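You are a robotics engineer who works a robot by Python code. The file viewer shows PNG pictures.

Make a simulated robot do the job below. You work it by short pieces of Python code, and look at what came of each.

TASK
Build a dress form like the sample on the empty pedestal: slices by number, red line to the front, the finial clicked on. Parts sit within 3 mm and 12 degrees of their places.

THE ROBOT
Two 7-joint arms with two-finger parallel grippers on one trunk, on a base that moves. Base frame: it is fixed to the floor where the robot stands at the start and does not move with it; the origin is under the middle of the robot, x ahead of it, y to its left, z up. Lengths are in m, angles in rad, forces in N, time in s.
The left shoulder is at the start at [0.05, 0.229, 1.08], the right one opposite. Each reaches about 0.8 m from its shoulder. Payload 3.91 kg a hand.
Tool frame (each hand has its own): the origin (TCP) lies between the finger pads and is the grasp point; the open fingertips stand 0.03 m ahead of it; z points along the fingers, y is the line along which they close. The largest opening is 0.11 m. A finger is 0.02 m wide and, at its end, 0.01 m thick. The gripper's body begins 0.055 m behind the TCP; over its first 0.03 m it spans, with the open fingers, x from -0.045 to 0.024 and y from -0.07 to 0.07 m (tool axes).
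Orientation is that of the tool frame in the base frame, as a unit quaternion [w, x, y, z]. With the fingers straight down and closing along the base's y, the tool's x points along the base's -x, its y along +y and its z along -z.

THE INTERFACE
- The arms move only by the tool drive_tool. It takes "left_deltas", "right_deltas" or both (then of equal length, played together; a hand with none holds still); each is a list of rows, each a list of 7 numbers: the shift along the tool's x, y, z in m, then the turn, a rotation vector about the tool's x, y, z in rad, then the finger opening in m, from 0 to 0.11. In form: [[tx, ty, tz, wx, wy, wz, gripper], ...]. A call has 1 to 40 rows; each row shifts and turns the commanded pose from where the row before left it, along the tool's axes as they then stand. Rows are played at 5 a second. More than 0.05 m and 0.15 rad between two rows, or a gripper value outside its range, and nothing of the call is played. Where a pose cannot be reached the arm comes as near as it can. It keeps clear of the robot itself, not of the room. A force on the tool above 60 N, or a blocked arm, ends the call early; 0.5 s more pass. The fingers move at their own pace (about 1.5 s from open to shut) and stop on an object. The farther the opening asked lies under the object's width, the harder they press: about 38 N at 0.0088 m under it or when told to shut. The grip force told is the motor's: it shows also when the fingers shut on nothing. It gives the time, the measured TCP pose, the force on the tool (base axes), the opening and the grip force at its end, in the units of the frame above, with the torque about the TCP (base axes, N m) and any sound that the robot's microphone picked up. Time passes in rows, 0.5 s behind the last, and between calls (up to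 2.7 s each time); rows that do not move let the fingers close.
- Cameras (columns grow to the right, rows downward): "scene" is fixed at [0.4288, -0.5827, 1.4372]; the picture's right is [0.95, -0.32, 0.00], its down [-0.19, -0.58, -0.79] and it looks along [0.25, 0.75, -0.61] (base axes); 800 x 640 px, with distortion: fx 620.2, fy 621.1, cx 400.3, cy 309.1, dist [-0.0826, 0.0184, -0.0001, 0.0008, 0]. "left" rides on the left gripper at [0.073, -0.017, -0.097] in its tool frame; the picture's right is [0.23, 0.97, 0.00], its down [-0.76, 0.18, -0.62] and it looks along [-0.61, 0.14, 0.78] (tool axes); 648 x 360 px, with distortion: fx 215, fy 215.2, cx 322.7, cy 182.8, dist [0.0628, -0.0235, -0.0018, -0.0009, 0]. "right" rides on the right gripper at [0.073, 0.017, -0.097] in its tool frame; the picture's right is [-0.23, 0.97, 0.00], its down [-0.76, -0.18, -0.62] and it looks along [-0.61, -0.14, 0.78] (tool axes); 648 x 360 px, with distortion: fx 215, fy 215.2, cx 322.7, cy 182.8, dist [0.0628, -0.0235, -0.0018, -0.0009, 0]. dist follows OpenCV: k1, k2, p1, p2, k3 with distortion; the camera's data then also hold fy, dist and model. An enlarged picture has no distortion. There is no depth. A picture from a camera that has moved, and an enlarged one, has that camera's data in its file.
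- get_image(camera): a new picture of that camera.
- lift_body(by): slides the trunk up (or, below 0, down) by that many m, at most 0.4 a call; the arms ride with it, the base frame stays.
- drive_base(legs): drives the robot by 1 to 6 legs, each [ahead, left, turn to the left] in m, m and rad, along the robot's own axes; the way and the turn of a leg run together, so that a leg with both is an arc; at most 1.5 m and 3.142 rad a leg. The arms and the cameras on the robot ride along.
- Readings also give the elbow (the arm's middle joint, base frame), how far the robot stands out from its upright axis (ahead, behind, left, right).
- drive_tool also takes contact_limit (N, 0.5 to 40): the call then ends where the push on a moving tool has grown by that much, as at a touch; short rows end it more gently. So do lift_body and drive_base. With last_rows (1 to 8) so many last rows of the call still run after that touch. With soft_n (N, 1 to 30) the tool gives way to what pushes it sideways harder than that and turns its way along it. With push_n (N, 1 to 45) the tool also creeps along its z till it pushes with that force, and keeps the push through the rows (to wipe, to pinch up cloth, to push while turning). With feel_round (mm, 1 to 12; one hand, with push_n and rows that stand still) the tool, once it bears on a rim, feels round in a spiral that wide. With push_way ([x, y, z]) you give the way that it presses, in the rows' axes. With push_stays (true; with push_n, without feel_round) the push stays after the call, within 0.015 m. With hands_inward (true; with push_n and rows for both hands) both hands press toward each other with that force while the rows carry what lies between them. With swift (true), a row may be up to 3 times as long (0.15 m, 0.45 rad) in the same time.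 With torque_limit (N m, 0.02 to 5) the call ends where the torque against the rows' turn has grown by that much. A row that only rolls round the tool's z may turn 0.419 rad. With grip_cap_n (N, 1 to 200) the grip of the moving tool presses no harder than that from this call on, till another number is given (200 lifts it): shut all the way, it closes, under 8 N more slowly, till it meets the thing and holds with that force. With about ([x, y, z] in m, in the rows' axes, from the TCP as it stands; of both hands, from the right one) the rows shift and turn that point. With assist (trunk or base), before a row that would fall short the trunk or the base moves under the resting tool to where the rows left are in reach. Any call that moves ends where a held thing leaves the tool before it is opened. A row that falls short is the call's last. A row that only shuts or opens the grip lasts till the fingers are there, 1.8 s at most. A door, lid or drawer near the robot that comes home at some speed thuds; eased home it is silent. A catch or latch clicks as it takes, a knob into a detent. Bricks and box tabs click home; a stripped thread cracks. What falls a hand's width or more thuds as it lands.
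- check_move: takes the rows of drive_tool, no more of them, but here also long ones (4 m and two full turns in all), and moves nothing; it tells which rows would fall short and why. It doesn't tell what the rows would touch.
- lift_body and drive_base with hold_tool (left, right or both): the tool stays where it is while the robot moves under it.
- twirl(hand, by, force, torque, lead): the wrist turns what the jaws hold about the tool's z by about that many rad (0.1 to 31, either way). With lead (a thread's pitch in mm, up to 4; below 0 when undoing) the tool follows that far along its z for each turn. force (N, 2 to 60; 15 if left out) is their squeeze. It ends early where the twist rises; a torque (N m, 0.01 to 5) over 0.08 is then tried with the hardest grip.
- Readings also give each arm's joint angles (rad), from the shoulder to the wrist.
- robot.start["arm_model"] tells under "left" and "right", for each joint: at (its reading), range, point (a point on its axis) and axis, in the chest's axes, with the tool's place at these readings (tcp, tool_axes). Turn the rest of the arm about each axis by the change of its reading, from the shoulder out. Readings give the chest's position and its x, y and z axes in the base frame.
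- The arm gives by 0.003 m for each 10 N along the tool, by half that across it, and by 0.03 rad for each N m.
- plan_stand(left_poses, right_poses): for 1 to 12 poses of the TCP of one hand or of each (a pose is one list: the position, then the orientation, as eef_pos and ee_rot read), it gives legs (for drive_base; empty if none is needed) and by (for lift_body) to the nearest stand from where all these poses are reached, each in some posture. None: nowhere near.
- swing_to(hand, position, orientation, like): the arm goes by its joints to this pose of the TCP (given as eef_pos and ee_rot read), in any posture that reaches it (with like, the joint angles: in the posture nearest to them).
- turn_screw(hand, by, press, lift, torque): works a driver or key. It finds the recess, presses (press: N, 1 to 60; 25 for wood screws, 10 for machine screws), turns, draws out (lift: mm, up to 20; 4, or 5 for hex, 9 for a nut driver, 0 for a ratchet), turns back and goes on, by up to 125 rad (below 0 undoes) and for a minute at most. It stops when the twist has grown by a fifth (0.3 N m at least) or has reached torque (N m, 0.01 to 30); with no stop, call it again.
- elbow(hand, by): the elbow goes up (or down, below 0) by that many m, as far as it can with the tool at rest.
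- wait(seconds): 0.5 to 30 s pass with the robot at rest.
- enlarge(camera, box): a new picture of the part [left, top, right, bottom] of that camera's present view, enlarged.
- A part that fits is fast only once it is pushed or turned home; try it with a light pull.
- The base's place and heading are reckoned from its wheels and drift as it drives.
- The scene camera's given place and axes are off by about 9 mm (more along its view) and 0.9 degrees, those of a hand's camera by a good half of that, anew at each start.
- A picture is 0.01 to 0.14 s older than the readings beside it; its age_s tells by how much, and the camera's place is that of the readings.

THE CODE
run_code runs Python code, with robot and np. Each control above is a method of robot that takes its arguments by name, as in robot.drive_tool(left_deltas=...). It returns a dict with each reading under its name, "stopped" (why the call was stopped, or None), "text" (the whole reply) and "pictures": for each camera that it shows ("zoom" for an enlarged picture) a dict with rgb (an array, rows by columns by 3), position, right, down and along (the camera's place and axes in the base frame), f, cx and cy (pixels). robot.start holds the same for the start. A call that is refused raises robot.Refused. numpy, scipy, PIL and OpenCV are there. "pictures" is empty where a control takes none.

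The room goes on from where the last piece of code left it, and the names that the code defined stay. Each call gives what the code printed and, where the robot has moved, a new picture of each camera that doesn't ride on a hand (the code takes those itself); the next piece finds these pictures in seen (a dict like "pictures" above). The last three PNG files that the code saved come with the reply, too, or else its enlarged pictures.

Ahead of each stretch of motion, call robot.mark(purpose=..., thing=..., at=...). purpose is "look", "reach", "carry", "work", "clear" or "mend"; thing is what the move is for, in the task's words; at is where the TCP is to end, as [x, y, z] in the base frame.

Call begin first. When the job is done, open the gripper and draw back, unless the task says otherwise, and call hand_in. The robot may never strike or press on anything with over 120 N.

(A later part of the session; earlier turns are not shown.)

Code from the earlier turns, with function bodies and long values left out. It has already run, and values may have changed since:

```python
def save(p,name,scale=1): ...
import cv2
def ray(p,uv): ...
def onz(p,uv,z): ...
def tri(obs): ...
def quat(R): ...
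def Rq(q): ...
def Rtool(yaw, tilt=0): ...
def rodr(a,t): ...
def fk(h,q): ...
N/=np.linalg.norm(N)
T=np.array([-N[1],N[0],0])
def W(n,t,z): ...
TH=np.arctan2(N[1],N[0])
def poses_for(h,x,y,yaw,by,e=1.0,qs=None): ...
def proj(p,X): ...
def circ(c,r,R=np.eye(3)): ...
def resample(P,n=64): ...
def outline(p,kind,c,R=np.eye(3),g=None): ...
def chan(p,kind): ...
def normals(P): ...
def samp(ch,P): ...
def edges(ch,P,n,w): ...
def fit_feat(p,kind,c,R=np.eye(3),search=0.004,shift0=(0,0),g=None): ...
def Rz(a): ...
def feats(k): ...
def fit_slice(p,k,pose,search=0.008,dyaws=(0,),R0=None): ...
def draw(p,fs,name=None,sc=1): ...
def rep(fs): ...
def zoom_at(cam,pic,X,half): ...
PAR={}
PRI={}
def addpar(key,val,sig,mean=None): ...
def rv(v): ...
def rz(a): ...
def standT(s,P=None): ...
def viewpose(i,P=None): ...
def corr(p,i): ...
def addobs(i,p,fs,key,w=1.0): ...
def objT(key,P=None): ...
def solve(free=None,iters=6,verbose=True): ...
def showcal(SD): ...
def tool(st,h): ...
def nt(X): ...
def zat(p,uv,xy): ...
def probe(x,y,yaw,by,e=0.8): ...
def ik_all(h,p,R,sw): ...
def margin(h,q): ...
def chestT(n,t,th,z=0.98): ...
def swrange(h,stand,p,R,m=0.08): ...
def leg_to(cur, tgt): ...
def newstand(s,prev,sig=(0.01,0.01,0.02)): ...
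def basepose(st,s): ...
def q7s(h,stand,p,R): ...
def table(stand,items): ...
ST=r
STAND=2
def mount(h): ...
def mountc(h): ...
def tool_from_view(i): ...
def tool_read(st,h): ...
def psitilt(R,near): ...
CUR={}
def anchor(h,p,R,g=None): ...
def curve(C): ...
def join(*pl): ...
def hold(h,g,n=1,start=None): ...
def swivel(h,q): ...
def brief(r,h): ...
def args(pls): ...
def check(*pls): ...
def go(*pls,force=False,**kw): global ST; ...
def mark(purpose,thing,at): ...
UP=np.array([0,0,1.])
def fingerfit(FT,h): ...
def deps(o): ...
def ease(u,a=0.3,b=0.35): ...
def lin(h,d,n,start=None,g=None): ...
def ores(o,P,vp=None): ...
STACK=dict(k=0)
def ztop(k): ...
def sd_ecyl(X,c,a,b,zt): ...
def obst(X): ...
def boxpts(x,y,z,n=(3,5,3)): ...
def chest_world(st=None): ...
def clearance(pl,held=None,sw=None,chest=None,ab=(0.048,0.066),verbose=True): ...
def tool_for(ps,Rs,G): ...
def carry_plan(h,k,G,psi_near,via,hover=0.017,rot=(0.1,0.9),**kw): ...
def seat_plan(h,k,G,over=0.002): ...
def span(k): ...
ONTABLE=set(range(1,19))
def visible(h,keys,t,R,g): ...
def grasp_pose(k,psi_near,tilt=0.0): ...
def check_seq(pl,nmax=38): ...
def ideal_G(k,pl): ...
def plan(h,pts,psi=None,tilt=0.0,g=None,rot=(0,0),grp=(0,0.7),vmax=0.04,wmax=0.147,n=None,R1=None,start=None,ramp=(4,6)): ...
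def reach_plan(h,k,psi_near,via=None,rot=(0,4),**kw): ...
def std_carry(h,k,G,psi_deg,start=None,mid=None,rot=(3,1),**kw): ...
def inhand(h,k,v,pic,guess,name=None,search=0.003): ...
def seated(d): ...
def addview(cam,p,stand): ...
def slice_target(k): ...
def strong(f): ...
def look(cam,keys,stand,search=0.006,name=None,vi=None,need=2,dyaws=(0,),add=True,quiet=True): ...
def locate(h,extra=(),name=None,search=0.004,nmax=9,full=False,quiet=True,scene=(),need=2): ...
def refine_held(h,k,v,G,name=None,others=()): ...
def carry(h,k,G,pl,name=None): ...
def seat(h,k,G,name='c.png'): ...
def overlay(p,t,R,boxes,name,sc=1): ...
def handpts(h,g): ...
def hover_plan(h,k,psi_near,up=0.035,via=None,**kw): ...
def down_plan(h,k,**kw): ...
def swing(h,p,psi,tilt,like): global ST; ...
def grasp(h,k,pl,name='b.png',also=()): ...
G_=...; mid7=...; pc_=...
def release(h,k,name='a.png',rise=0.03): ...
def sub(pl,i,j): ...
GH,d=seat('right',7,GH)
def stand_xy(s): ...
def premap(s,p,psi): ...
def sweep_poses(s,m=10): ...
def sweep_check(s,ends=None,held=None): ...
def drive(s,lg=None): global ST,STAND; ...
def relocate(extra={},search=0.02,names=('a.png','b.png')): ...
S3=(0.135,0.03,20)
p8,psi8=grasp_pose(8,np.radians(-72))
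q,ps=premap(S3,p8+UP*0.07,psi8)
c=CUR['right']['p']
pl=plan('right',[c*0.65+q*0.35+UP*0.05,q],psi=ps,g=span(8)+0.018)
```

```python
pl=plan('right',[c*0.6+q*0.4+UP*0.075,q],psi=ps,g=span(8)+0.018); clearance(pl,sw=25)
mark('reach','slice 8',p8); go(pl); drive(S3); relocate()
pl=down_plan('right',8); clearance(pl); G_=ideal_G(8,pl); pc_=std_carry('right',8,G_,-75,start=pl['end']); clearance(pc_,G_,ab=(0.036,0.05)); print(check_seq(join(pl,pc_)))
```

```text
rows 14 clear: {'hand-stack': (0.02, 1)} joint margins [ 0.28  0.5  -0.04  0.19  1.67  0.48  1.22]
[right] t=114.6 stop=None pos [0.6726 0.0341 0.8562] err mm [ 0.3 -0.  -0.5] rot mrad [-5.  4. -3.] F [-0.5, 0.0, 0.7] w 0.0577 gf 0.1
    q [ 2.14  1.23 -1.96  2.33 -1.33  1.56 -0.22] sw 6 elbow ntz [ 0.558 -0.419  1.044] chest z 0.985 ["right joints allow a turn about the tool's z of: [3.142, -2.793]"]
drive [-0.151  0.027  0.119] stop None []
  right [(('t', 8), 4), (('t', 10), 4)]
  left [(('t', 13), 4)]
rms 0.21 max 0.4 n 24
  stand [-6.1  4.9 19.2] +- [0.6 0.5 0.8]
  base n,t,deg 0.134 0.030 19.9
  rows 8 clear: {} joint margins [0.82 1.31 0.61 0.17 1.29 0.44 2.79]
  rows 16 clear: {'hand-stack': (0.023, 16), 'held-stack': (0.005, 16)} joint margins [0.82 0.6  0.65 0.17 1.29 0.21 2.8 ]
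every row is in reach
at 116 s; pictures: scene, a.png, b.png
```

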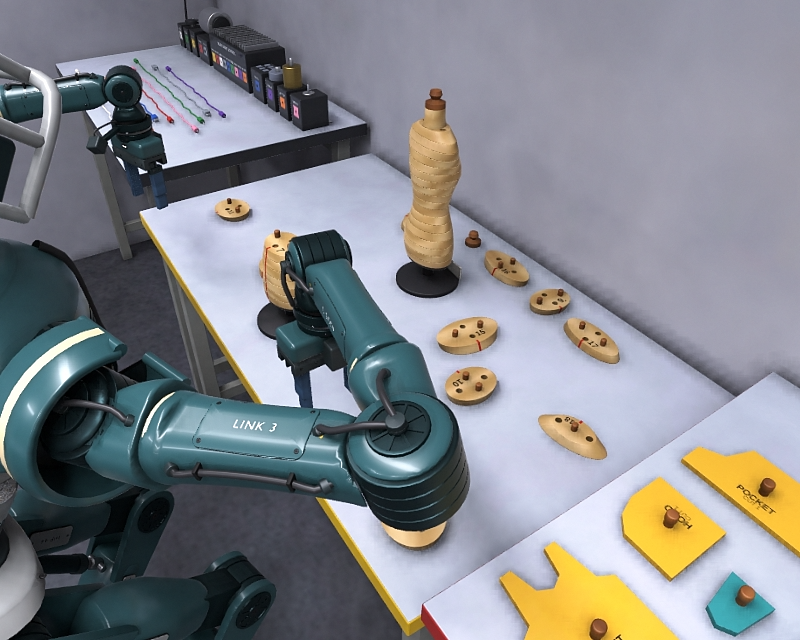

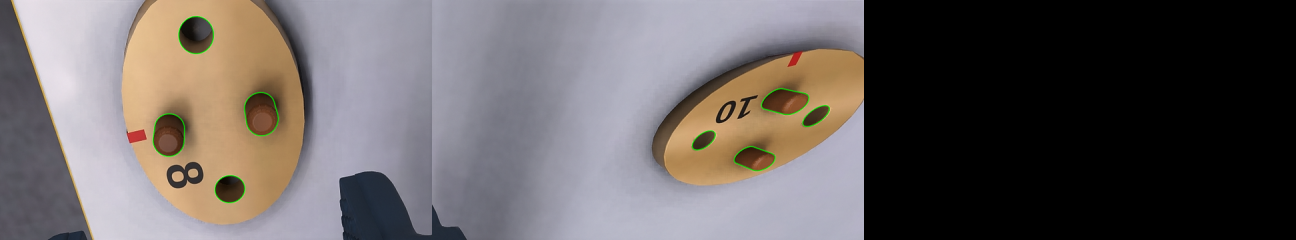

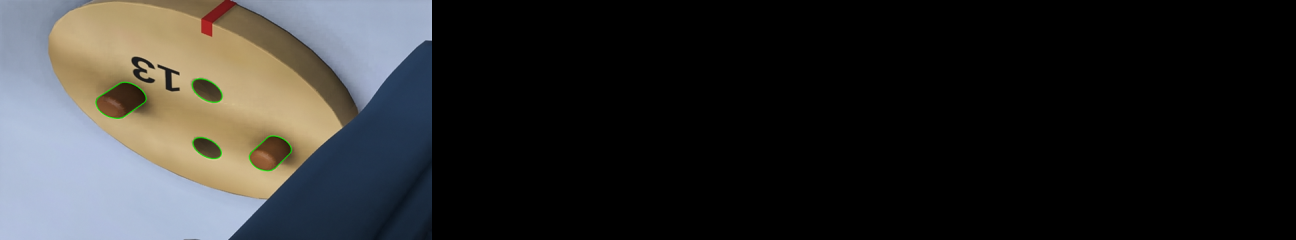

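```python
def scene_top():
    k=STACK['k']; _,_,g=look('scene',[('s',k)],STAND,search=0.002,need=1); n=sum(f['good'] for p,fs in g.values() for f in fs)
    if n: solve(free=[('s',k)],verbose=False)
    a=PAR[('s',k)]; b=PAR[('t',0)]; print('  scene sees',n,'of slice',k,np.round((a[:3]-np.r_[b[:2],ztop(k)])*1e3,2))
scene_top()
GH=grasp('right',8,pl)
pl=std_carry('right',8,GH,-75); clearance(pl,GH,ab=(0.036,0.05))
GH=carry('right',8,GH,pl,'a.png')
```

```text
scene sees 2 of slice 7 [ 1.05  0.57 -0.08]
[right] t=118.7 stop=None pos [0.5361 0.0256 0.7856] err mm [ 0.4 -2.  -1.1] rot mrad [2. 3. 0.] F [1.4, -0.1, 0.2] w 0.0384 gf 26.7
    q [ 1.96  1.24 -2.04  2.35 -1.55  1.41 -0.2 ] sw 9 elbow ntz [ 0.463 -0.398  1.022] chest z 0.986 ["right joints allow a turn about the tool's z of: [3.142, -2.793]"]
  located by [] max res -1.0 vs cmd mm [-0.1  0.6  0.7] mrad [3. 3. 2.] sd [0.7 0.7 0.7]
  in hand 4 feats, p mm [ 0.26 -0.02 32.99] d rot mrad [ 0. -8. -1.] res 0.3
  rows 16 clear: {'hand-stack': (0.022, 16), 'held-stack': (0.005, 16)} joint margins [0.71 0.61 0.5  0.17 1.32 0.26 2.79]
[right] t=122.3 stop=None pos [0.5312 0.3256 0.9591] err mm [ 0.5  0.1 -3.3] rot mrad [-2.  1.  0.] F [0.3, 0.4, 0.0] w 0.0384 gf 25.7
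    q [ 2.08  0.19 -1.8   1.29 -1.05  1.59 -0.18] sw 23 elbow ntz [ 0.526 -0.114  1.135] chest z 0.986 ["right joints allow a turn about the tool's z of: [3.491, -2.793]"]
  located by [(15, np.int64(4)), (9, np.int64(4))] max res 0.6 vs cmd mm [-0.3 -0.3 -2. ] mrad [-2. -1.  2.] sd [0.27 0.34 0.45]
  in hand 4 feats, p mm [ 0.16 -0.05 33.11] d rot mrad [ 0. -2. -1.] res 0.5
  held: scene feats 0 other 0 moved by mm [ 0.02 -0.01  0.01] sd [0.26 0.39 0.51] max res 0.3
at 122 s; pictures: scene, b.png, a.png
```

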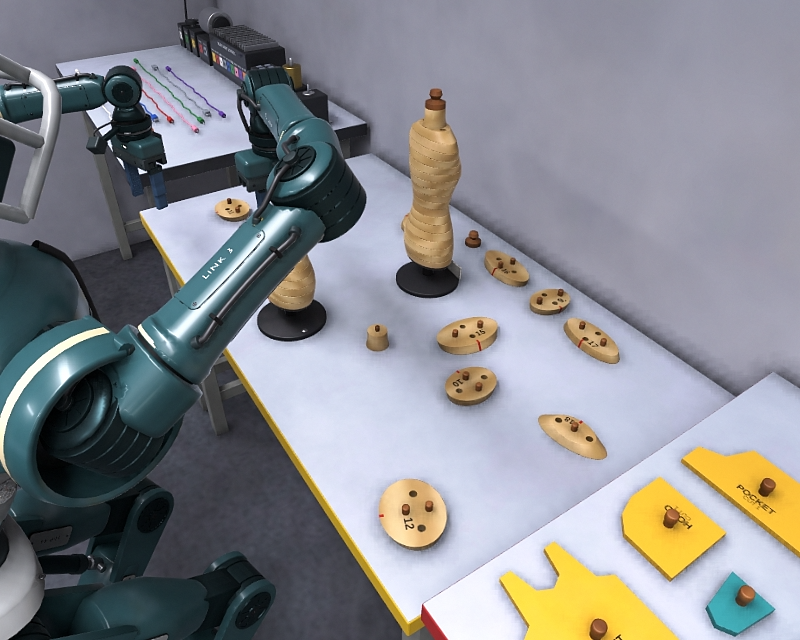

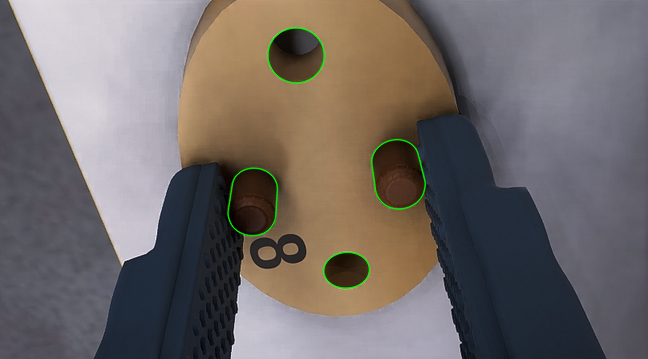

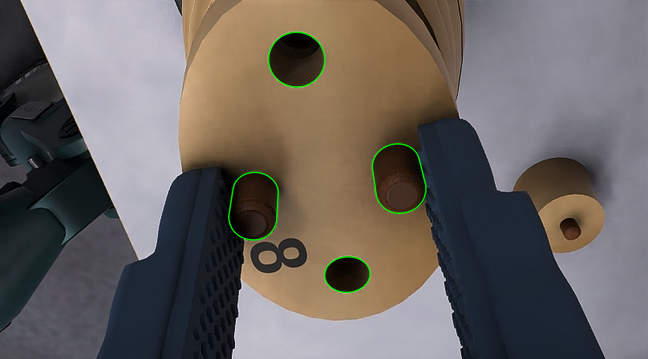

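```python
GH,d=seat('right',8,GH)
if seated(d):
    release('right',8)
    S2=(0.243,0.05,45)
    p9,psi9=grasp_pose(9,np.radians(-78)); q,ps=premap(S2,p9+UP*0.11-N*0.025,psi9); c=CUR['right']['p']; print(nt(p9),nt(q),np.degrees(ps))
    pl=plan('right',[c*0.6+q*0.4+UP*0.05,q],psi=ps,g=span(9)+0.018); clearance(pl,sw=10); print(check(pl))
    sweep_check(S2,{'right':pl['end']})
    table(S2,[(9,'right')])
    for stand in [(0.295,0.2,-10),(0.28,0.22,-15),(0.29,0.26,-10)]:
        table(stand,[(10,'right'),(11,'left'),(12,'right'),(13,'left'),(14,'left')])
```

```text
trim mm [  0.34   0.4  -14.91] mrad [ 3.8  1.5 -3.1]
[right] t=124.7 stop=None pos [0.5305 0.3242 0.9438] err mm [-0.3 -1.4  0.3] rot mrad [-6.  0. -8.] F [-1.0, 0.0, 0.8] w 0.0384 gf 26.5
    q [ 2.06  0.2  -1.82  1.32 -1.07  1.56 -0.16] sw 23 elbow ntz [ 0.529 -0.112  1.125] chest z 0.986 ["right joints allow a turn about the tool's z of: [3.491, -2.793]"]
  located by [(15, np.int64(4))] max res 0.2 vs cmd mm [-1.  -0.2  1.3] mrad [-4. -2. -6.] sd [0.48 0.34 0.57]
  in hand 4 feats, p mm [ 0.21 -0.02 33.04] d rot mrad [-1. -1.  0.] res 0.6
  held: scene feats 0 other 0 moved by mm [-0.01 -0.03 -0.04] sd [0.45 0.44 0.58] max res 0.4
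  slice vs place mm [-0.98 -0.3  -0.64]
[right] t=127.1 stop=None pos [0.5315 0.3267 0.9734] err mm [ 1.8  1.4 -1.4] rot mrad [ 7. -3.  0.] F [-0.4, -0.2, -0.1] w 0.0537 gf 0.1
    q [ 2.1   0.19 -1.79  1.27 -1.05  1.61 -0.18] sw 23 elbow ntz [ 0.523 -0.11   1.138] chest z 0.986 ["right joints allow a turn about the tool's z of: [3.491, -2.793]"]
  located by [('s', np.int64(4)), (15, np.int64(4)), (9, np.int64(4)), ('scene', 0)] max res 0.6 vs cmd mm [ 1.7  0.3 -0.8] mrad [ 8. -2. -1.] sd [0.43 0.4  0.41]
  slice 8 on stack: mm [-0.08  0.61  0.02] deg -0.4
[[ 1.0211 -0.0298  0.7867]] [[ 0.7816 -0.3618  0.8967]] -102.62926238602893
  rows 19 clear: {'hand-stack': (0.02, 0), 'hand-rtable': (0.037, 19)} joint margins [0.69 0.6  0.36 0.86 1.53 0.27 2.  ]
every row is in reach
  base path n,t,deg [(np.float64(0.133), np.float64(0.029), 20), (np.float64(0.156), np.float64(0.03), 25), (np.float64(0.178), np.float64(0.032), 30), (np.float64(0.2), np.float64(0.036), 35), (np.float64(0.222), np.float64(0.042), 40), (np.float64(0.243), np.float64(0.05), 45)]
  sweep left ends at [0.334 0.609 0.909] {}
  sweep right ends at [ 0.996 -0.03   0.897] {'hand-wall': 0.053, 'hand-rtable': 0.037}
(0.243, 0.05, 45)
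 9 right psi pick  -78 place -165  -62  -62  -63  -66c -72c e0.75 |  128f 122  113  101   87c e2.04
 9 right psi pick  102 place   15  118  118  117  114c 108c e0.75 |  -52f -58  -67  -79  -93c e2.04
(0.295, 0.2, -10)
10 right psi pick -162 place  -75   28   29   28   22   11c e1.55 |    7f   2   -6  -16  -29  e1.79
10 right psi pick   18 place  105 -152 -151 -152 -158 -169c e1.55 | -173f-178  174  164  151  e1.79
11 left  psi pick -164 place -165 -155 -154a-155a-160a-172a e2.12 |  -64f -70  -80  -91 -106  e1.93
11 left  psi pick   16 place   15   25   26a  25a  20a   8a e2.12 |  116f 110  100   89   74  e1.93
12 right psi pick  -98 place  -75  -53  -52a -53c -59c -71c e2.05 |    6f   1   -7  -17  -30  e1.73
12 right psi pick   82 place  105  127  128a 127c 121c 109c e2.05 | -174f-179  173  163  150  e1.73
13 left  psi pick -162 place -165  -92  -91  -92  -96c-107c e2.33 |  -65f -71  -81  -93 -107  e1.86
13 left  psi pick   18 place   15   88   89   88   84c  73c e2.33 |  115f 109   99   87   73  e1.86
14 left  psi pick -130 place  -75 -131 -131 -131 -132 -134c e0.26 |   25f  18    8   -4  -17  e1.82
14 left  psi pick   50 place  105   49   49   49   48   46c e0.26 | -155f-162 -172  176  163  e1.82
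(0.28, 0.22, -15)
10 right psi pick -162 place  -75   21   22   20   15    5c e1.34 |   -2f  -6  -13  -23  -36  e1.72
10 right psi pick   18 place  105 -159 -158 -160 -165 -175c e1.34 |  178f 174  167  157  144  e1.72
11 left  psi pick -164 place -165 -152 -151a-153a-158a-169a e2.15 |  -63f -69  -78  -90 -104  e1.91
11 left  psi pick   16 place   15   28   29a  27a  22a  11a e2.15 |  117f 111  102   90   76  e1.91
12 right psi pick  -98 place  -75  -56  -55  -57c -62c -74c e1.89 |   -3f  -7  -14  -24  -37  e1.65
12 right psi pick   82 place  105  124  125  123c 118c 106c e1.89 |  177f 173  166  156  143  e1.65
13 left  psi pick -162 place -165  -89  -89  -90  -94c-104c e2.33 |  -64f -70  -80  -91 -105  e1.84
13 left  psi pick   18 place   15   91   91   90   86c  76c e2.33 |  116f 110  100   89   75  e1.84
14 left  psi pick -130 place  -75 -128 -127 -128 -129 -132c e0.34 |   26f  19   10   -2  -16  e1.80
14 left  psi pick   50 place  105   52   53   52   51   48c e0.34 | -154f-161 -170  178  164  e1.80
(0.29, 0.26, -10)
10 right psi pick -162 place  -75   18   19   18   12    2c e1.44 |    2f  -3  -12  -23  -37  e1.90
10 right psi pick   18 place  105 -162 -161 -162 -168 -178c e1.44 | -178f 177  168  157  143  e1.90
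11 left  psi pick -164 place -165 -142 -141a-142a-147a-158c e2.23 |  -66f -71  -79  -89 -102  e1.75
11 left  psi pick   16 place   15   38   39a  38a  33a  22c e2.23 |  114f 109  101   91   78  e1.75
12 right psi pick  -98 place  -75  -65  -63a -65c -71c -83c e1.85 |    2f  -4  -13  -24  -38  e1.83
12 right psi pick   82 place  105  115  117a 115c 109c  97c e1.85 | -178f 176  167  156  142  e1.83
13 left  psi pick -162 place -165  -84  -84  -85  -89 -101c e2.23 |  -67f -72  -80  -90 -103  e1.68
13 left  psi pick   18 place   15   96   96   95   91   79c e2.23 |  113f 108  100   90   77  e1.68
14 left  psi pick -130 place  -75   far  far  far  far  far |   23f  18f   9   -1  -14  e1.64
14 left  psi pick   50 place  105   far  far  far  far  far | -157f-162f-171  179  166  e1.64
at 127 s; pictures: scene, c.png, a.png
```

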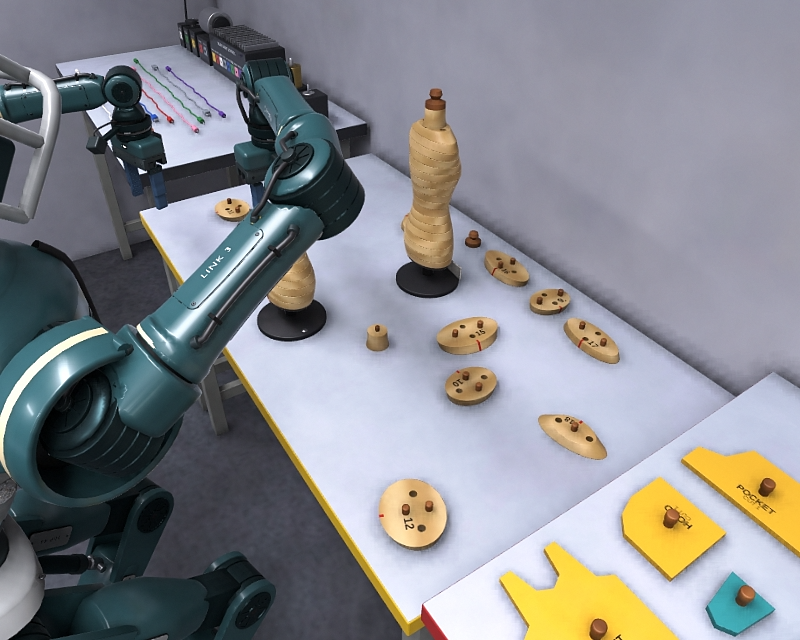

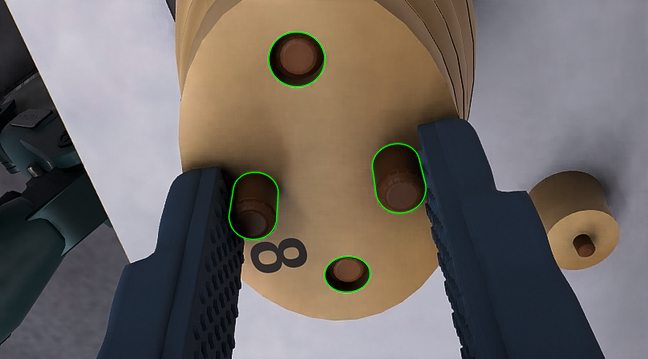

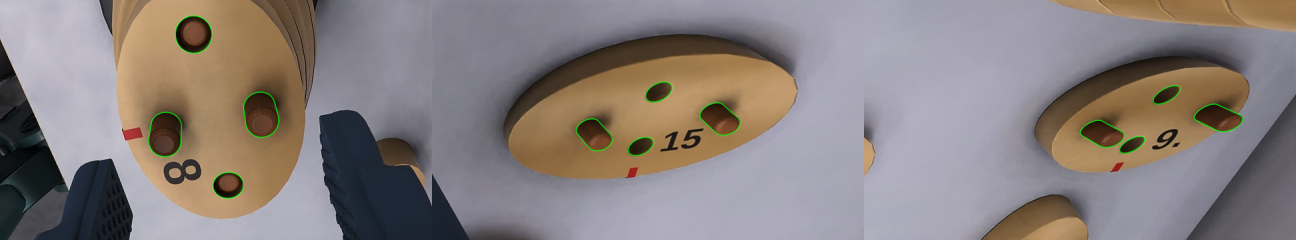

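```python
mark('reach','slice 9',p9); go(pl); drive(S2); scene_top(); relocate()
print(ST['t'],ST['stands out'])
pl=down_plan('right',9); clearance(pl); G_=ideal_G(9,pl)
mid9=lambda c,p,zt:[c+UP*0.05,W(0.93,-0.07,0.9),W(0.74,-0.03,zt)]
pc_=std_carry('right',9,G_,-165,start=pl['end'],mid=mid9); clearance(pc_,G_,ab=(0.036,0.05)); print(check_seq(join(pl,pc_)))
```

```text
[right] t=131.2 stop=None pos [ 0.8482 -0.1551  0.8966] err mm [ 0.6 -1.8 -0.1] rot mrad [-6. -2.  1.] F [-0.1, 0.3, -0.1] w 0.0792 gf 0.1
    q [ 2.03  1.1  -2.    0.89 -1.41  1.69 -1.  ] sw 6 elbow ntz [ 0.487 -0.37   1.046] chest z 0.987 ["right joints allow a turn about the tool's z of: [4.014, -1.92]"]
drive [ 0.104 -0.042  0.437] stop None []
  scene sees 4 of slice 8 [-0.08  0.58 -0.03]
  right [(('t', 9), 4), (('t', 17), 4), (('t', 15), 4), (('t', 10), 4)]
  left []
rms 0.31 max 0.8 n 32
  stand [-8.9  6.2 31.6] +- [0.7 0.8 0.9]
  base n,t,deg 0.246 0.050 45.0
133.0 [0.568, 0.295, 0.554, 0.646]
  rows 8 clear: {'hand-wall': (0.028, 8)} joint margins [0.93 1.46 0.56 0.74 1.37 0.32 1.94]
  rows 20 clear: {'hand-stack': (0.024, 20), 'hand-wall': (0.028, 0), 'held-stack': (0.005, 20), 'held-wall': (0.039, 0)} joint margins [-1.97  1.18 -0.51  0.42  1.37  0.21  0.89]
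every row is in reach
at 133 s; pictures: scene, a.png
```

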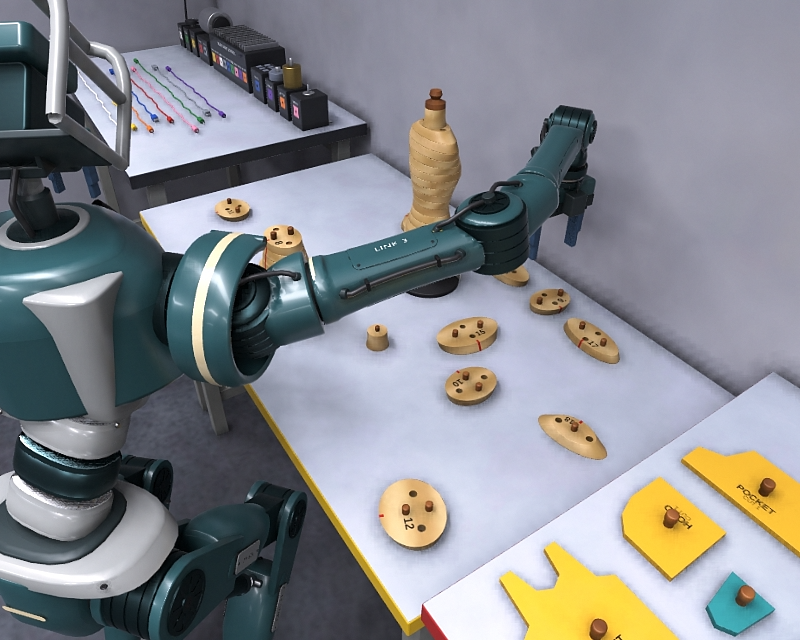

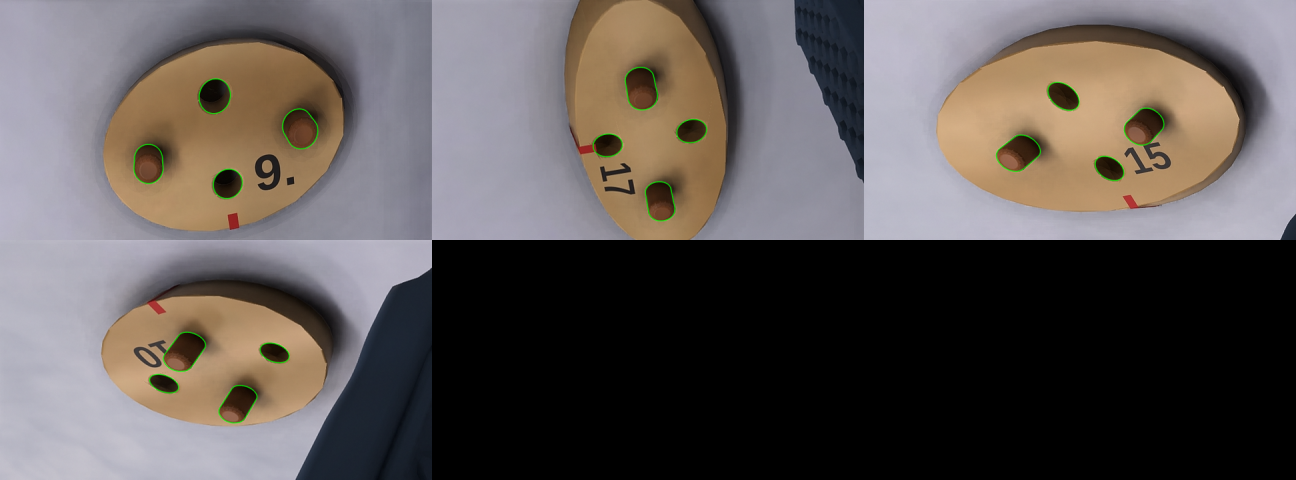

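```python
GH=grasp('right',9,pl)
mid9=lambda c,p,zt:[c+UP*0.045,W(0.92,-0.06,0.86),W(0.76,-0.01,zt-0.03)]
pl=std_carry('right',9,GH,-165,mid=mid9); clearance(pl,GH,ab=(0.036,0.05))
GH=carry('right',9,GH,pl,'a.png')
```

```text
[right] t=136.6 stop=None pos [0.9944 0.2271 0.7848] err mm [-1.2 -1.3 -1.9] rot mrad [-2. -3.  2.] F [-0.4, 0.4, -0.2] w 0.0608 gf 26.1
    q [ 1.74  1.07 -1.98  0.78 -1.34  1.45 -1.07] sw 15 elbow ntz [ 0.749 -0.148  1.007] chest z 0.986 ["right joints allow a turn about the tool's z of: [4.014, -1.92]"]
  located by [(15, np.int64(4))] max res 1.0 vs cmd mm [-1.7 -1.  -0.8] mrad [-4. -3.  0.] sd [0.35 0.19 0.38]
  in hand 4 feats, p mm [-0.86 -0.06 32.29] d rot mrad [ 0. -8. -1.] res 0.4
  rows 20 clear: {'hand-sample': (0.025, 10), 'hand-stack': (0.021, 20), 'hand-wall': (0.03, 0), 'held-stack': (0.005, 20)} joint margins [-1.94  1.17 -0.56  0.45  1.53  0.34  0.97]
[right] t=140.9 stop=None pos [0.5318 0.3242 0.9766] err mm [ 1.2 -1.9  0.9] rot mrad [1. 4. 1.] F [-0.6, -0.1, 0.1] w 0.0608 gf 25.9
    q [ 2.35  0.77 -1.83  2.05 -0.95  1.6   2.  ] sw 18 elbow ntz [ 0.707 -0.103  1.149] chest z 0.986 ["right joints allow a turn about the tool's z of: [1.396, -5.236]"]
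  located by [(13, np.int64(4))] max res 0.3 vs cmd mm [ 1.2 -1.1  1.9] mrad [ 4.  2. -0.] sd [0.37 0.37 0.53]
  in hand 4 feats, p mm [-0.58  0.01 32.11] d rot mrad [-0.  1.  0.] res 0.2
  held: scene feats 2 other 0 moved by mm [ 0.05 -0.08  0.73] sd [0.15 0.28 0.26] max res 0.8
at 141 s; pictures: scene, b.png, a.png
```

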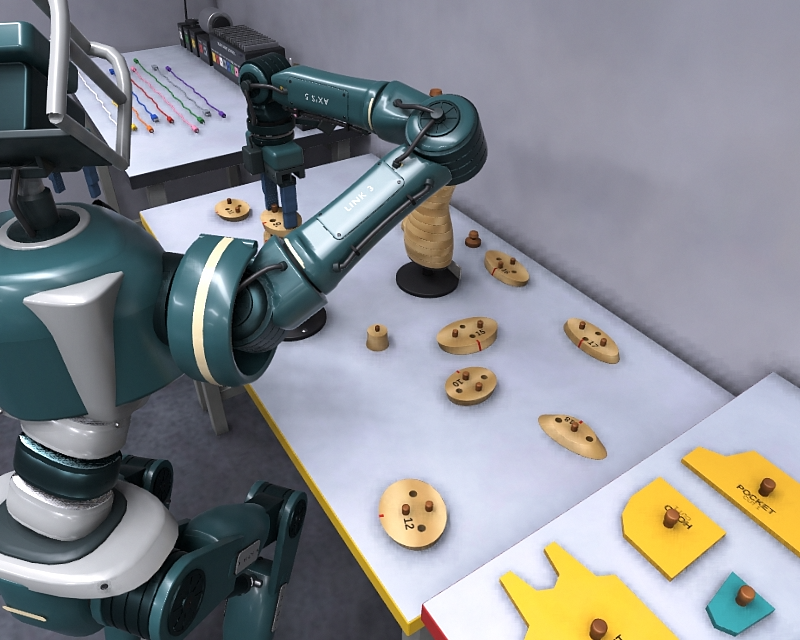

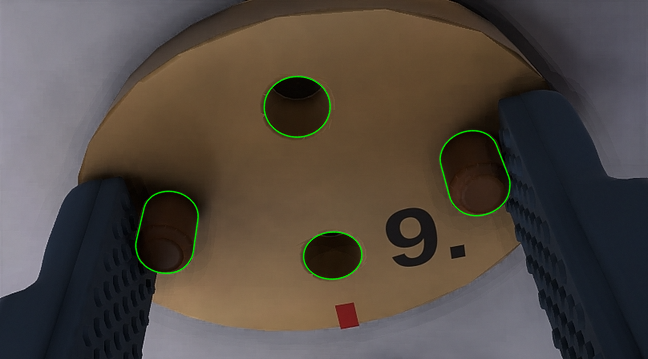

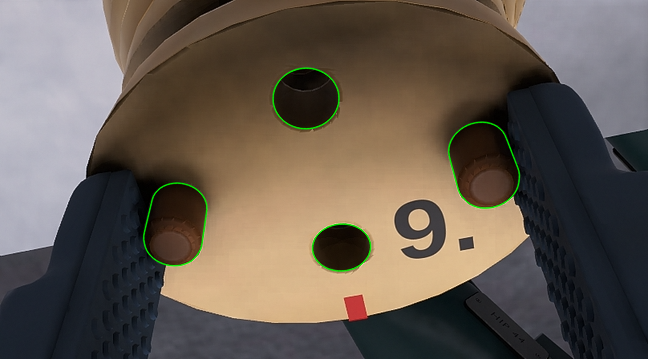

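```python
GH,d=seat('right',9,GH)
if seated(d):
    release('right',9,rise=0.045)
    S4=(0.20,0.17,0)
    sweep_check(S4)
    table(S4,[(10,'right'),(11,'left'),(12,'right'),(13,'left')])
```

```text
trim mm [ -1.48   1.23 -19.85] mrad [-4.8 -0.6  0.8]
[right] t=143.3 stop=None pos [0.5317 0.3258 0.9562] err mm [ 1.4 -0.3 -0.2] rot mrad [2. 3. 1.] F [0.5, -0.1, 3.6] w 0.0608 gf 26.5
    q [ 2.32  0.78 -1.85  2.09 -0.99  1.55  2.01] sw 18 elbow ntz [ 0.713 -0.095  1.141] chest z 0.986 ["right joints allow a turn about the tool's z of: [1.396, -5.236]"]
  located by [(13, np.int64(4))] max res 0.5 vs cmd mm [0.9 0.2 1.9] mrad [3. 2. 1.] sd [0.36 0.35 0.51]
  in hand 4 feats, p mm [-0.52  0.02 32.05] d rot mrad [-1. -0. -0.] res 0.3
  held: scene feats 2 other 0 moved by mm [-0.27  0.06  0.07] sd [0.15 0.28 0.26] max res 1.0
  slice vs place mm [ 0.58  0.36 -0.08]
[right] t=145.9 stop=None pos [0.5313 0.3256 0.9993] err mm [ 0.3 -0.8 -4.2] rot mrad [-0.  2.  1.] F [-0.6, 0.2, 0.7] w 0.0758 gf 0.1
    q [ 2.37  0.76 -1.79  2.   -0.92  1.65  1.98] sw 18 elbow ntz [ 0.703 -0.096  1.157] chest z 0.986 ["right joints allow a turn about the tool's z of: [1.396, -5.061]"]
  located by [('s', np.int64(4)), (13, np.int64(4)), (11, np.int64(4)), ('scene', np.int64(3))] max res 0.6 vs cmd mm [ 0.2 -0.  -2.9] mrad [ 1.  0. -1.] sd [0.39 0.34 0.37]
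  slice 9 on stack: mm [ 0.68  0.75 -0.12] deg -0.2
  base path n,t,deg [(np.float64(0.247), np.float64(0.051), 45), (np.float64(0.23), np.float64(0.071), 36), (np.float64(0.217), np.float64(0.094), 27), (np.float64(0.207), np.float64(0.118), 18), (np.float64(0.202), np.float64(0.144), 9), (np.float64(0.2), np.float64(0.17), 0)]
  sweep left ends at [0.655 0.502 0.909] {}
  sweep right ends at [0.54  0.016 1.001] {'hand-stack': 0.032}
(0.2, 0.17, 0)
10 right psi pick -162 place  -75   24   25   24   18    9c e1.28 |   -5f  -8  -14  -22  -34  e1.54
10 right psi pick   18 place  105 -156 -155 -156 -162 -171c e1.28 |  175f 172  166  158  146  e1.54
11 left  psi pick -164 place -165 -162 -161 -163 -168c-180c e1.59 |  -95f -98 -105 -114 -126  e1.57
11 left  psi pick   16 place   15   18   19   17   12c   0c e1.59 |   85f  82   75   66   54  e1.57
12 right psi pick  -98 place  -75  -48  -47  -48c -54c -66c e1.94 |   -6f  -9  -15  -24  -35  e1.48
12 right psi pick   82 place  105  132  133  132c 126c 114c e1.94 |  174f 171  165  156  145  e1.48
13 left  psi pick -162 place -165 -115 -114 -116 -121 -133c e1.83 |  -96f -99 -106 -115 -127  e1.50
13 left  psi pick   18 place   15   65   66   64   59   47c e1.83 |   84f  81   74   65   53  e1.50
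at 146 s; pictures: scene, c.png, a.png
```

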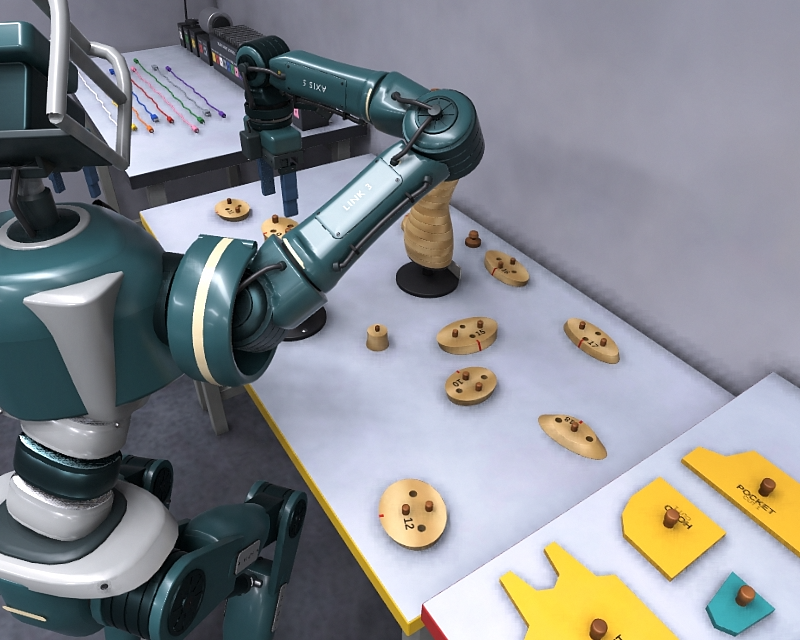

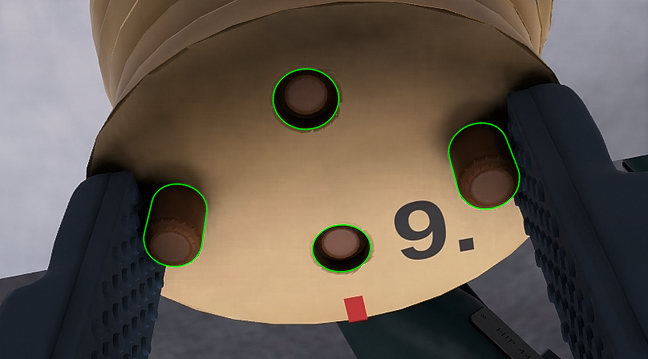

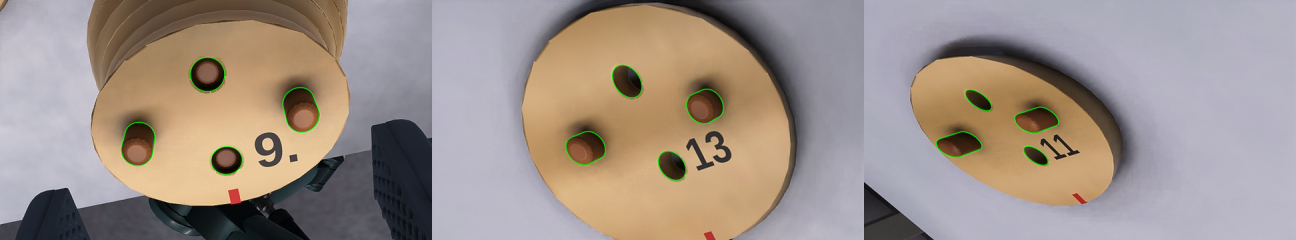

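```python
p10,_=grasp_pose(10,np.radians(-162))
mark('reach','slice 10',p10); drive(S4); scene_top(); relocate(search=0.025)
c=CUR['right']['p']
pl=reach_plan('right',10,-162,via=lambda p:[c*0.5+p*0.5+UP*0.06,p+UP*0.08]); clearance(pl); G_=ideal_G(10,pl)
pc_=std_carry('right',10,G_,-75,start=pl['end']); clearance(pc_,G_,ab=(0.04,0.052)); print(check_seq(join(pl,pc_)))
```

```text
drive [ 0.002  0.131 -0.784] stop None []
  scene sees 0 of slice 9 [ 0.68  0.75 -0.12]
  right [(('t', 13), 0)]
  left [(('t', 11), 4), (('t', 13), 4)]
rms 0.27 max 0.6 n 16
  stand [-5.3  0.  10.8] +- [0.8 0.7 0.9]
  base n,t,deg 0.200 0.171 -0.0
  rows 14 clear: {} joint margins [0.6  1.13 0.53 0.51 1.53 0.35 1.01]
  rows 17 clear: {'hand-stack': (0.023, 17), 'held-stack': (0.005, 17)} joint margins [0.78 0.61 0.56 0.96 1.53 0.29 2.58]
every row is in reach
at 148 s; pictures: scene, a.png, b.png
```

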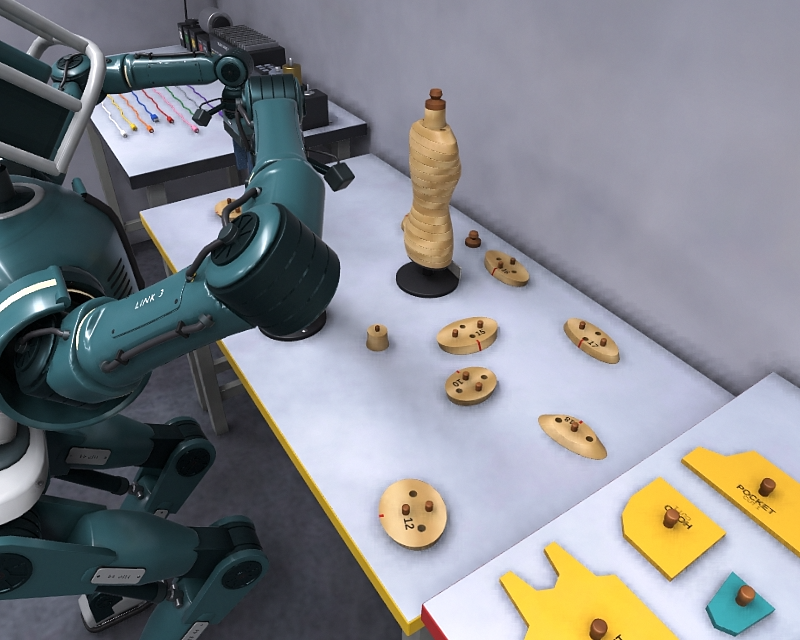

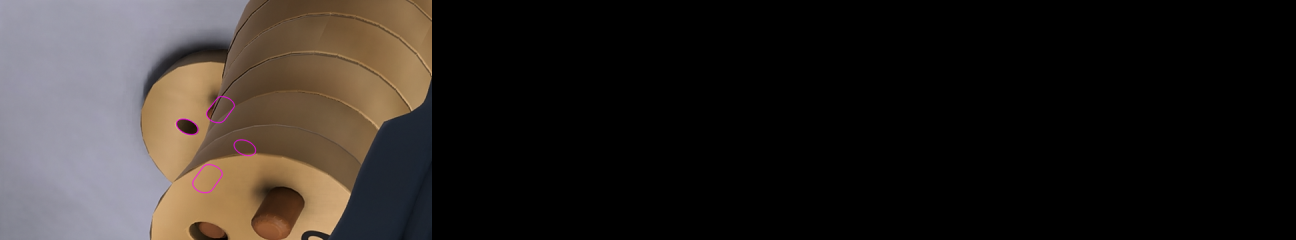

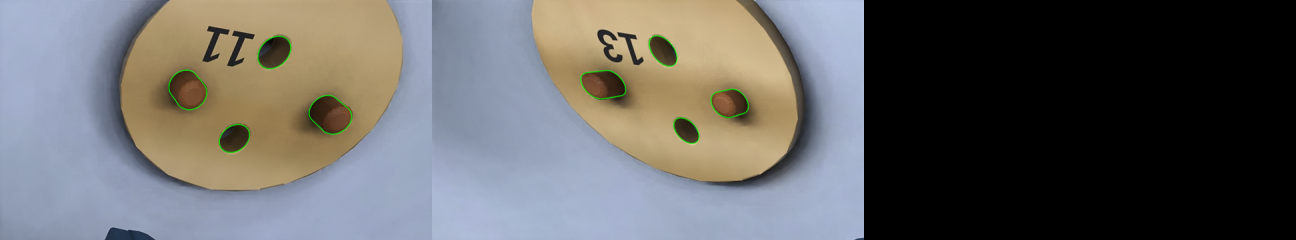

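```python
v,pic=locate('right',[('s',9)],full=True); c=CUR['right']['p']
pl=reach_plan('right',10,-162,via=lambda p:[c*0.5+p*0.5+UP*0.06,p+UP*0.08]); clearance(pl)
GH=grasp('right',10,pl)
pl=std_carry('right',10,GH,-75); clearance(pl,GH,ab=(0.04,0.052))
GH=carry('right',10,GH,pl,'a.png')
```

```text
located by [('s', np.int64(3)), ('scene', 0)] max res 0.6 vs cmd mm [ 1.5 -0.9 -0.4] mrad [-0. -0.  0.] sd [0.56 0.46 0.61]
  rows 14 clear: {} joint margins [0.6  1.13 0.53 0.51 1.53 0.35 1.01]
[right] t=152.2 stop=None pos [0.7662 0.0636 0.7857] err mm [-0.3  0.2 -0.9] rot mrad [4. 1. 1.] F [0.3, -0.7, -0.2] w 0.0386 gf 26.0
    q [ 1.74  0.74 -1.9   1.27 -1.39  1.4   0.43] sw 14 elbow ntz [ 0.489 -0.255  1.019] chest z 0.985 ["right joints allow a turn about the tool's z of: [2.618, -3.316]"]
  located by [(15, np.int64(3))] max res 1.0 vs cmd mm [-0.4 -0.1 -0.9] mrad [ 3. -2. -2.] sd [0.23 0.17 0.26]
  in hand 4 feats, p mm [-0.58 -0.07 32.52] d rot mrad [ -0. -10.  -0.] res 0.3
  rows 17 clear: {'hand-stack': (0.021, 17), 'held-stack': (0.005, 17)} joint margins [0.82 0.62 0.64 0.96 1.48 0.27 2.56]
[right] t=155.9 stop=None pos [0.5312 0.3273 0.9891] err mm [ 0.9  0.8 -0.8] rot mrad [ 1. -0. -2.] F [0.6, -0.5, -0.6] w 0.0386 gf 26.3
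    q [ 2.05  0.22 -1.54  1.55 -1.1   1.7  -0.21] sw 14 elbow ntz [ 0.522 -0.107  1.128] chest z 0.985 ["right joints allow a turn about the tool's z of: [3.84, -2.793]"]
  located by [(15, np.int64(4))] max res 0.4 vs cmd mm [ 0.6 -1.  -0.4] mrad [2. 1. 1.] sd [0.48 0.35 0.59]
  in hand 4 feats, p mm [-0.1  -0.06 31.95] d rot mrad [ 0. -0. -0.] res 0.7
  held: scene feats 0 other 0 moved by mm [ 0.03 -0.    0.04] sd [0.44 0.44 0.61] max res 0.4
at 156 s; pictures: scene, b.png, a.png
```

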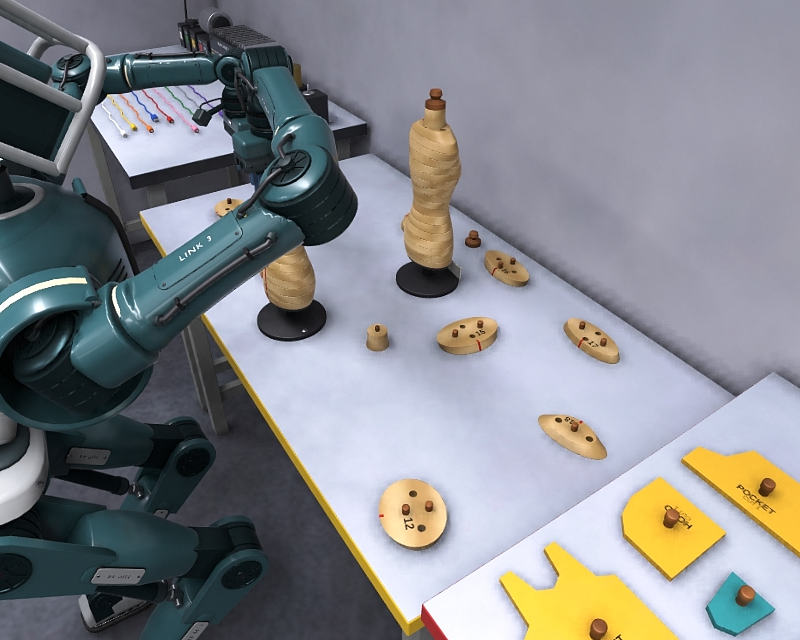

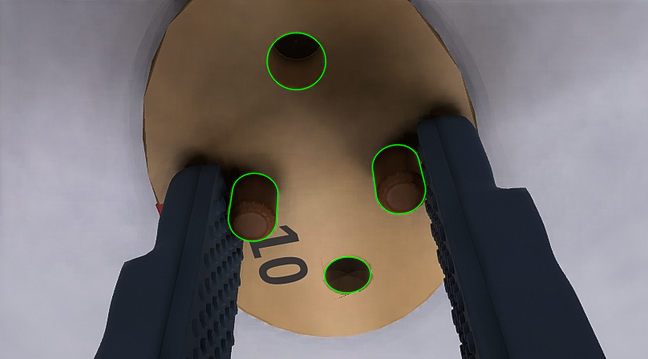

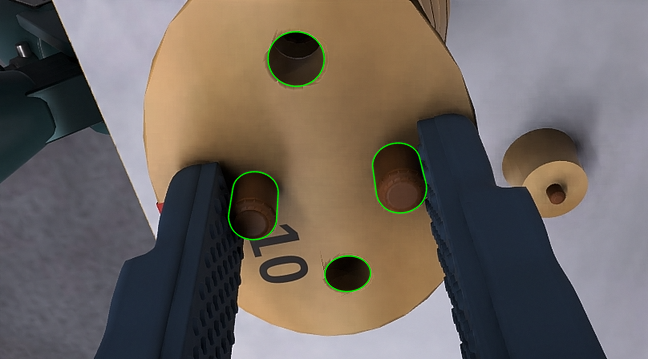

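```python
GH,d=seat('right',10,GH)
if seated(d):
    release('right',10)
    c=CUR['right']['p']
    pr=hover_plan('right',12,-98,up=0.04,via=lambda e:[c*0.6+e*0.4+UP*0.1,e+UP*0.08]); clearance(pr,sw=5)
    pd=down_plan('right',12,start=pr['end']); G_=ideal_G(12,pd); pc_=std_carry('right',12,G_,-75,start=pd['end']); print(check_seq(join(pr,pd,pc_)))
    locate('left'); c=CUR['left']['p']
    pl=reach_plan('left',11,16,via=lambda p:[np.r_[c[:2]*0.3+p[:2]*0.7,c[2]-0.02],p+UP*0.06],n=len(pr['rows'])-4); clearance(pl)
    G_=ideal_G(11,pl); pc_=std_carry('left',11,G_,15,start=pl['end']); clearance(pc_,G_,ab=(0.045,0.056)); print(check_seq(join(pl,pc_)))
```

```text
trim mm [ -0.48   0.52 -17.24] mrad [-2.6 -1.4 -0.8]
[right] t=157.8 stop=stopped in row 7 (right hand): the force on the tool changed by as much as was asked; the commanded pose now lies on the row's line, as far along as the tool got pos [0.5313 0.3269 0.9813] err mm [ 0.9  0.9 11. ] rot mrad [-6.  3. -1.] F [-0.5, 0.1, 0.0] w 0.0386 gf 26.0
    q [ 2.04  0.22 -1.54  1.56 -1.1   1.69 -0.2 ] sw 14 elbow ntz [ 0.52  -0.108  1.123] chest z 0.985 ["right joints allow a turn about the tool's z of: [3.84, -2.793]", "stopped in row 7 (right hand): the force on the tool changed by as much as was asked; the commanded pose now lies on the row's line, as far along as the tool got"]
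  located by [(15, np.int64(4))] max res 0.3 vs cmd mm [ 0.4  1.  11.9] mrad [-7.  6. -2.] sd [0.48 0.35 0.58]
  in hand 4 feats, p mm [-0.11 -0.05 31.92] d rot mrad [ 2. -3.  0.] res 0.6
  held: scene feats 0 other 0 moved by mm [ 0.01 -0.02 -0.01] sd [0.44 0.44 0.6 ] max res 0.3
  slice vs place mm [0.23 0.74 9.88]
at 158 s; pictures: scene, c.png
```

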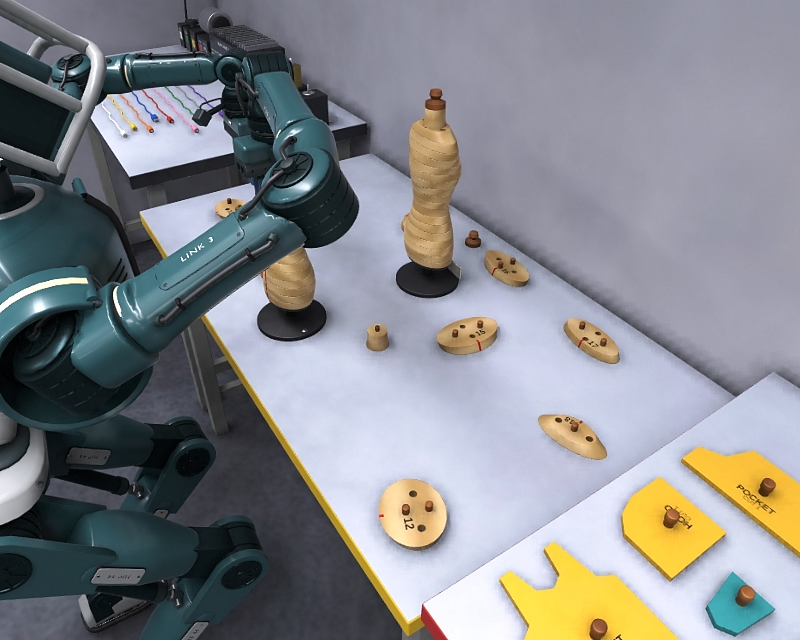

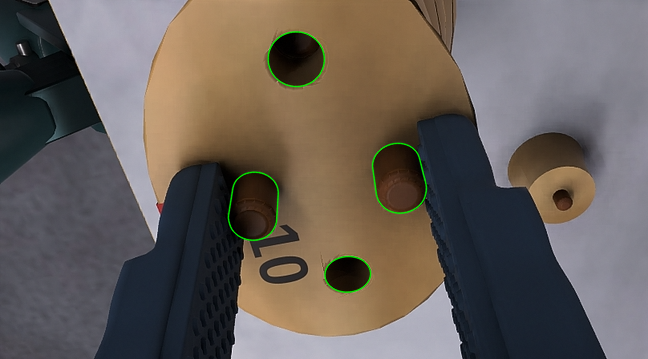

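```python
def holeview(h,k,G,name='a.png'):
    pic=robot.get_image(camera=h)['pictures'][h]; c=CUR[h]; pm,Rm=mountc(h)
    def put(p):
        q=dict(p); R=c['R']@Rm; q.update(position=c['p']+c['R']@pm,right=R[:,0],down=R[:,1],along=R[:,2]); return q
    pc=put(pic); ps=c['p']+c['R']@G[0]; Rs=c['R']@G[1]; Ro,to=objT(('s',k-1)); tiles=[]
    for kind,o in feats(k)[:2]:
        p=put(zoom_at(h,pc,ps+Rs@o,54)); im=(255*np.clip(p['rgb']/255.*1.3,0,1)**0.55).astype(np.uint8); im=cv2.resize(im,None,fx=3,fy=3,interpolation=cv2.INTER_CUBIC)
        for C,col in [(circ(to+Ro@o+UP*0.012,0.0033),(0,255,0)),(circ(ps+Rs@(o-UP*0.014),0.0054,Rs),(0,150,255))]:
            for u in proj(p,C)[::2]*3+1: cv2.circle(im,tuple(np.round(u).astype(int)),1,col,-1)
        u=(proj(p,ps+Rs@o)[0]*3).astype(int); tiles.append(im[max(0,u[1]-300):max(0,u[1]-300)+550,u[0]-275:u[0]+275])
    save(np.hstack(tiles),name)
holeview('right',10,GH)
```

```text
at 158 s; pictures: a.png
```

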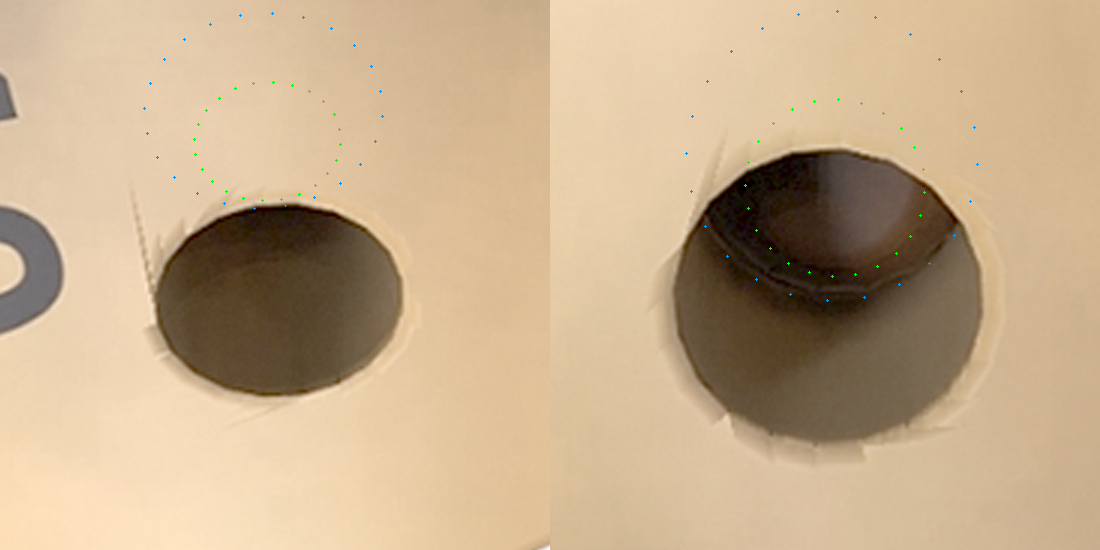

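```python
def seat_more(h,k,G,frac=0.5,lim=10,name='c.png'):
    ps,Rs=slice_target(k); p,R=tool_for(ps,Rs,G); c=CUR[h]; psi,tl=psitilt(R,c['psi']); dz=c['p'][2]-p[2]
    q=c['p']+(p-c['p'])*frac; q[2]=c['p'][2]-0.0012
    p1=plan(h,[q],psi=psi,tilt=tl,R1=R,n=1); rest=dz-0.0012+0.002; p2=lin(h,-UP*rest,int(np.ceil(rest/0.0014)),p1['end'])
    r=go(join(p1,p2),contact_limit=lim)
    v,pic=locate(h); G=inhand(h,k,v,pic,G,name); G=refine_held(h,k,v,G); c=CUR[h]; d=(c['p']+c['R']@G[0]-slice_target(k)[0])*1e3; print('  slice vs place mm',np.round(d,2))
    return G,d
GH,d=seat_more('right',10,GH,0.4)
```

```text
[right] t=159.9 stop=None pos [0.5318 0.3282 0.9703] err mm [ 1.1  1.6 -0. ] rot mrad [ 2. -0.  7.] F [0.4, -0.7, 2.9] w 0.0386 gf 25.4
    q [ 2.02  0.23 -1.55  1.59 -1.12  1.66 -0.2 ] sw 13 elbow ntz [ 0.526 -0.107  1.118] chest z 0.985 ["right joints allow a turn about the tool's z of: [3.84, -2.793]"]
  located by [(15, np.int64(4))] max res 0.3 vs cmd mm [-0.6  0.4  1.3] mrad [ 3. -1.  6.] sd [0.48 0.35 0.58]
  in hand 4 feats, p mm [-0.05 -0.03 31.75] d rot mrad [-1. -7. -0.] res 0.8
  held: scene feats 0 other 0 moved by mm [ 0.01 -0.02 -0.04] sd [0.44 0.44 0.59] max res 0.4
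  slice vs place mm [-0.32  1.12 -0.56]
at 160 s; pictures: scene, c.png
```

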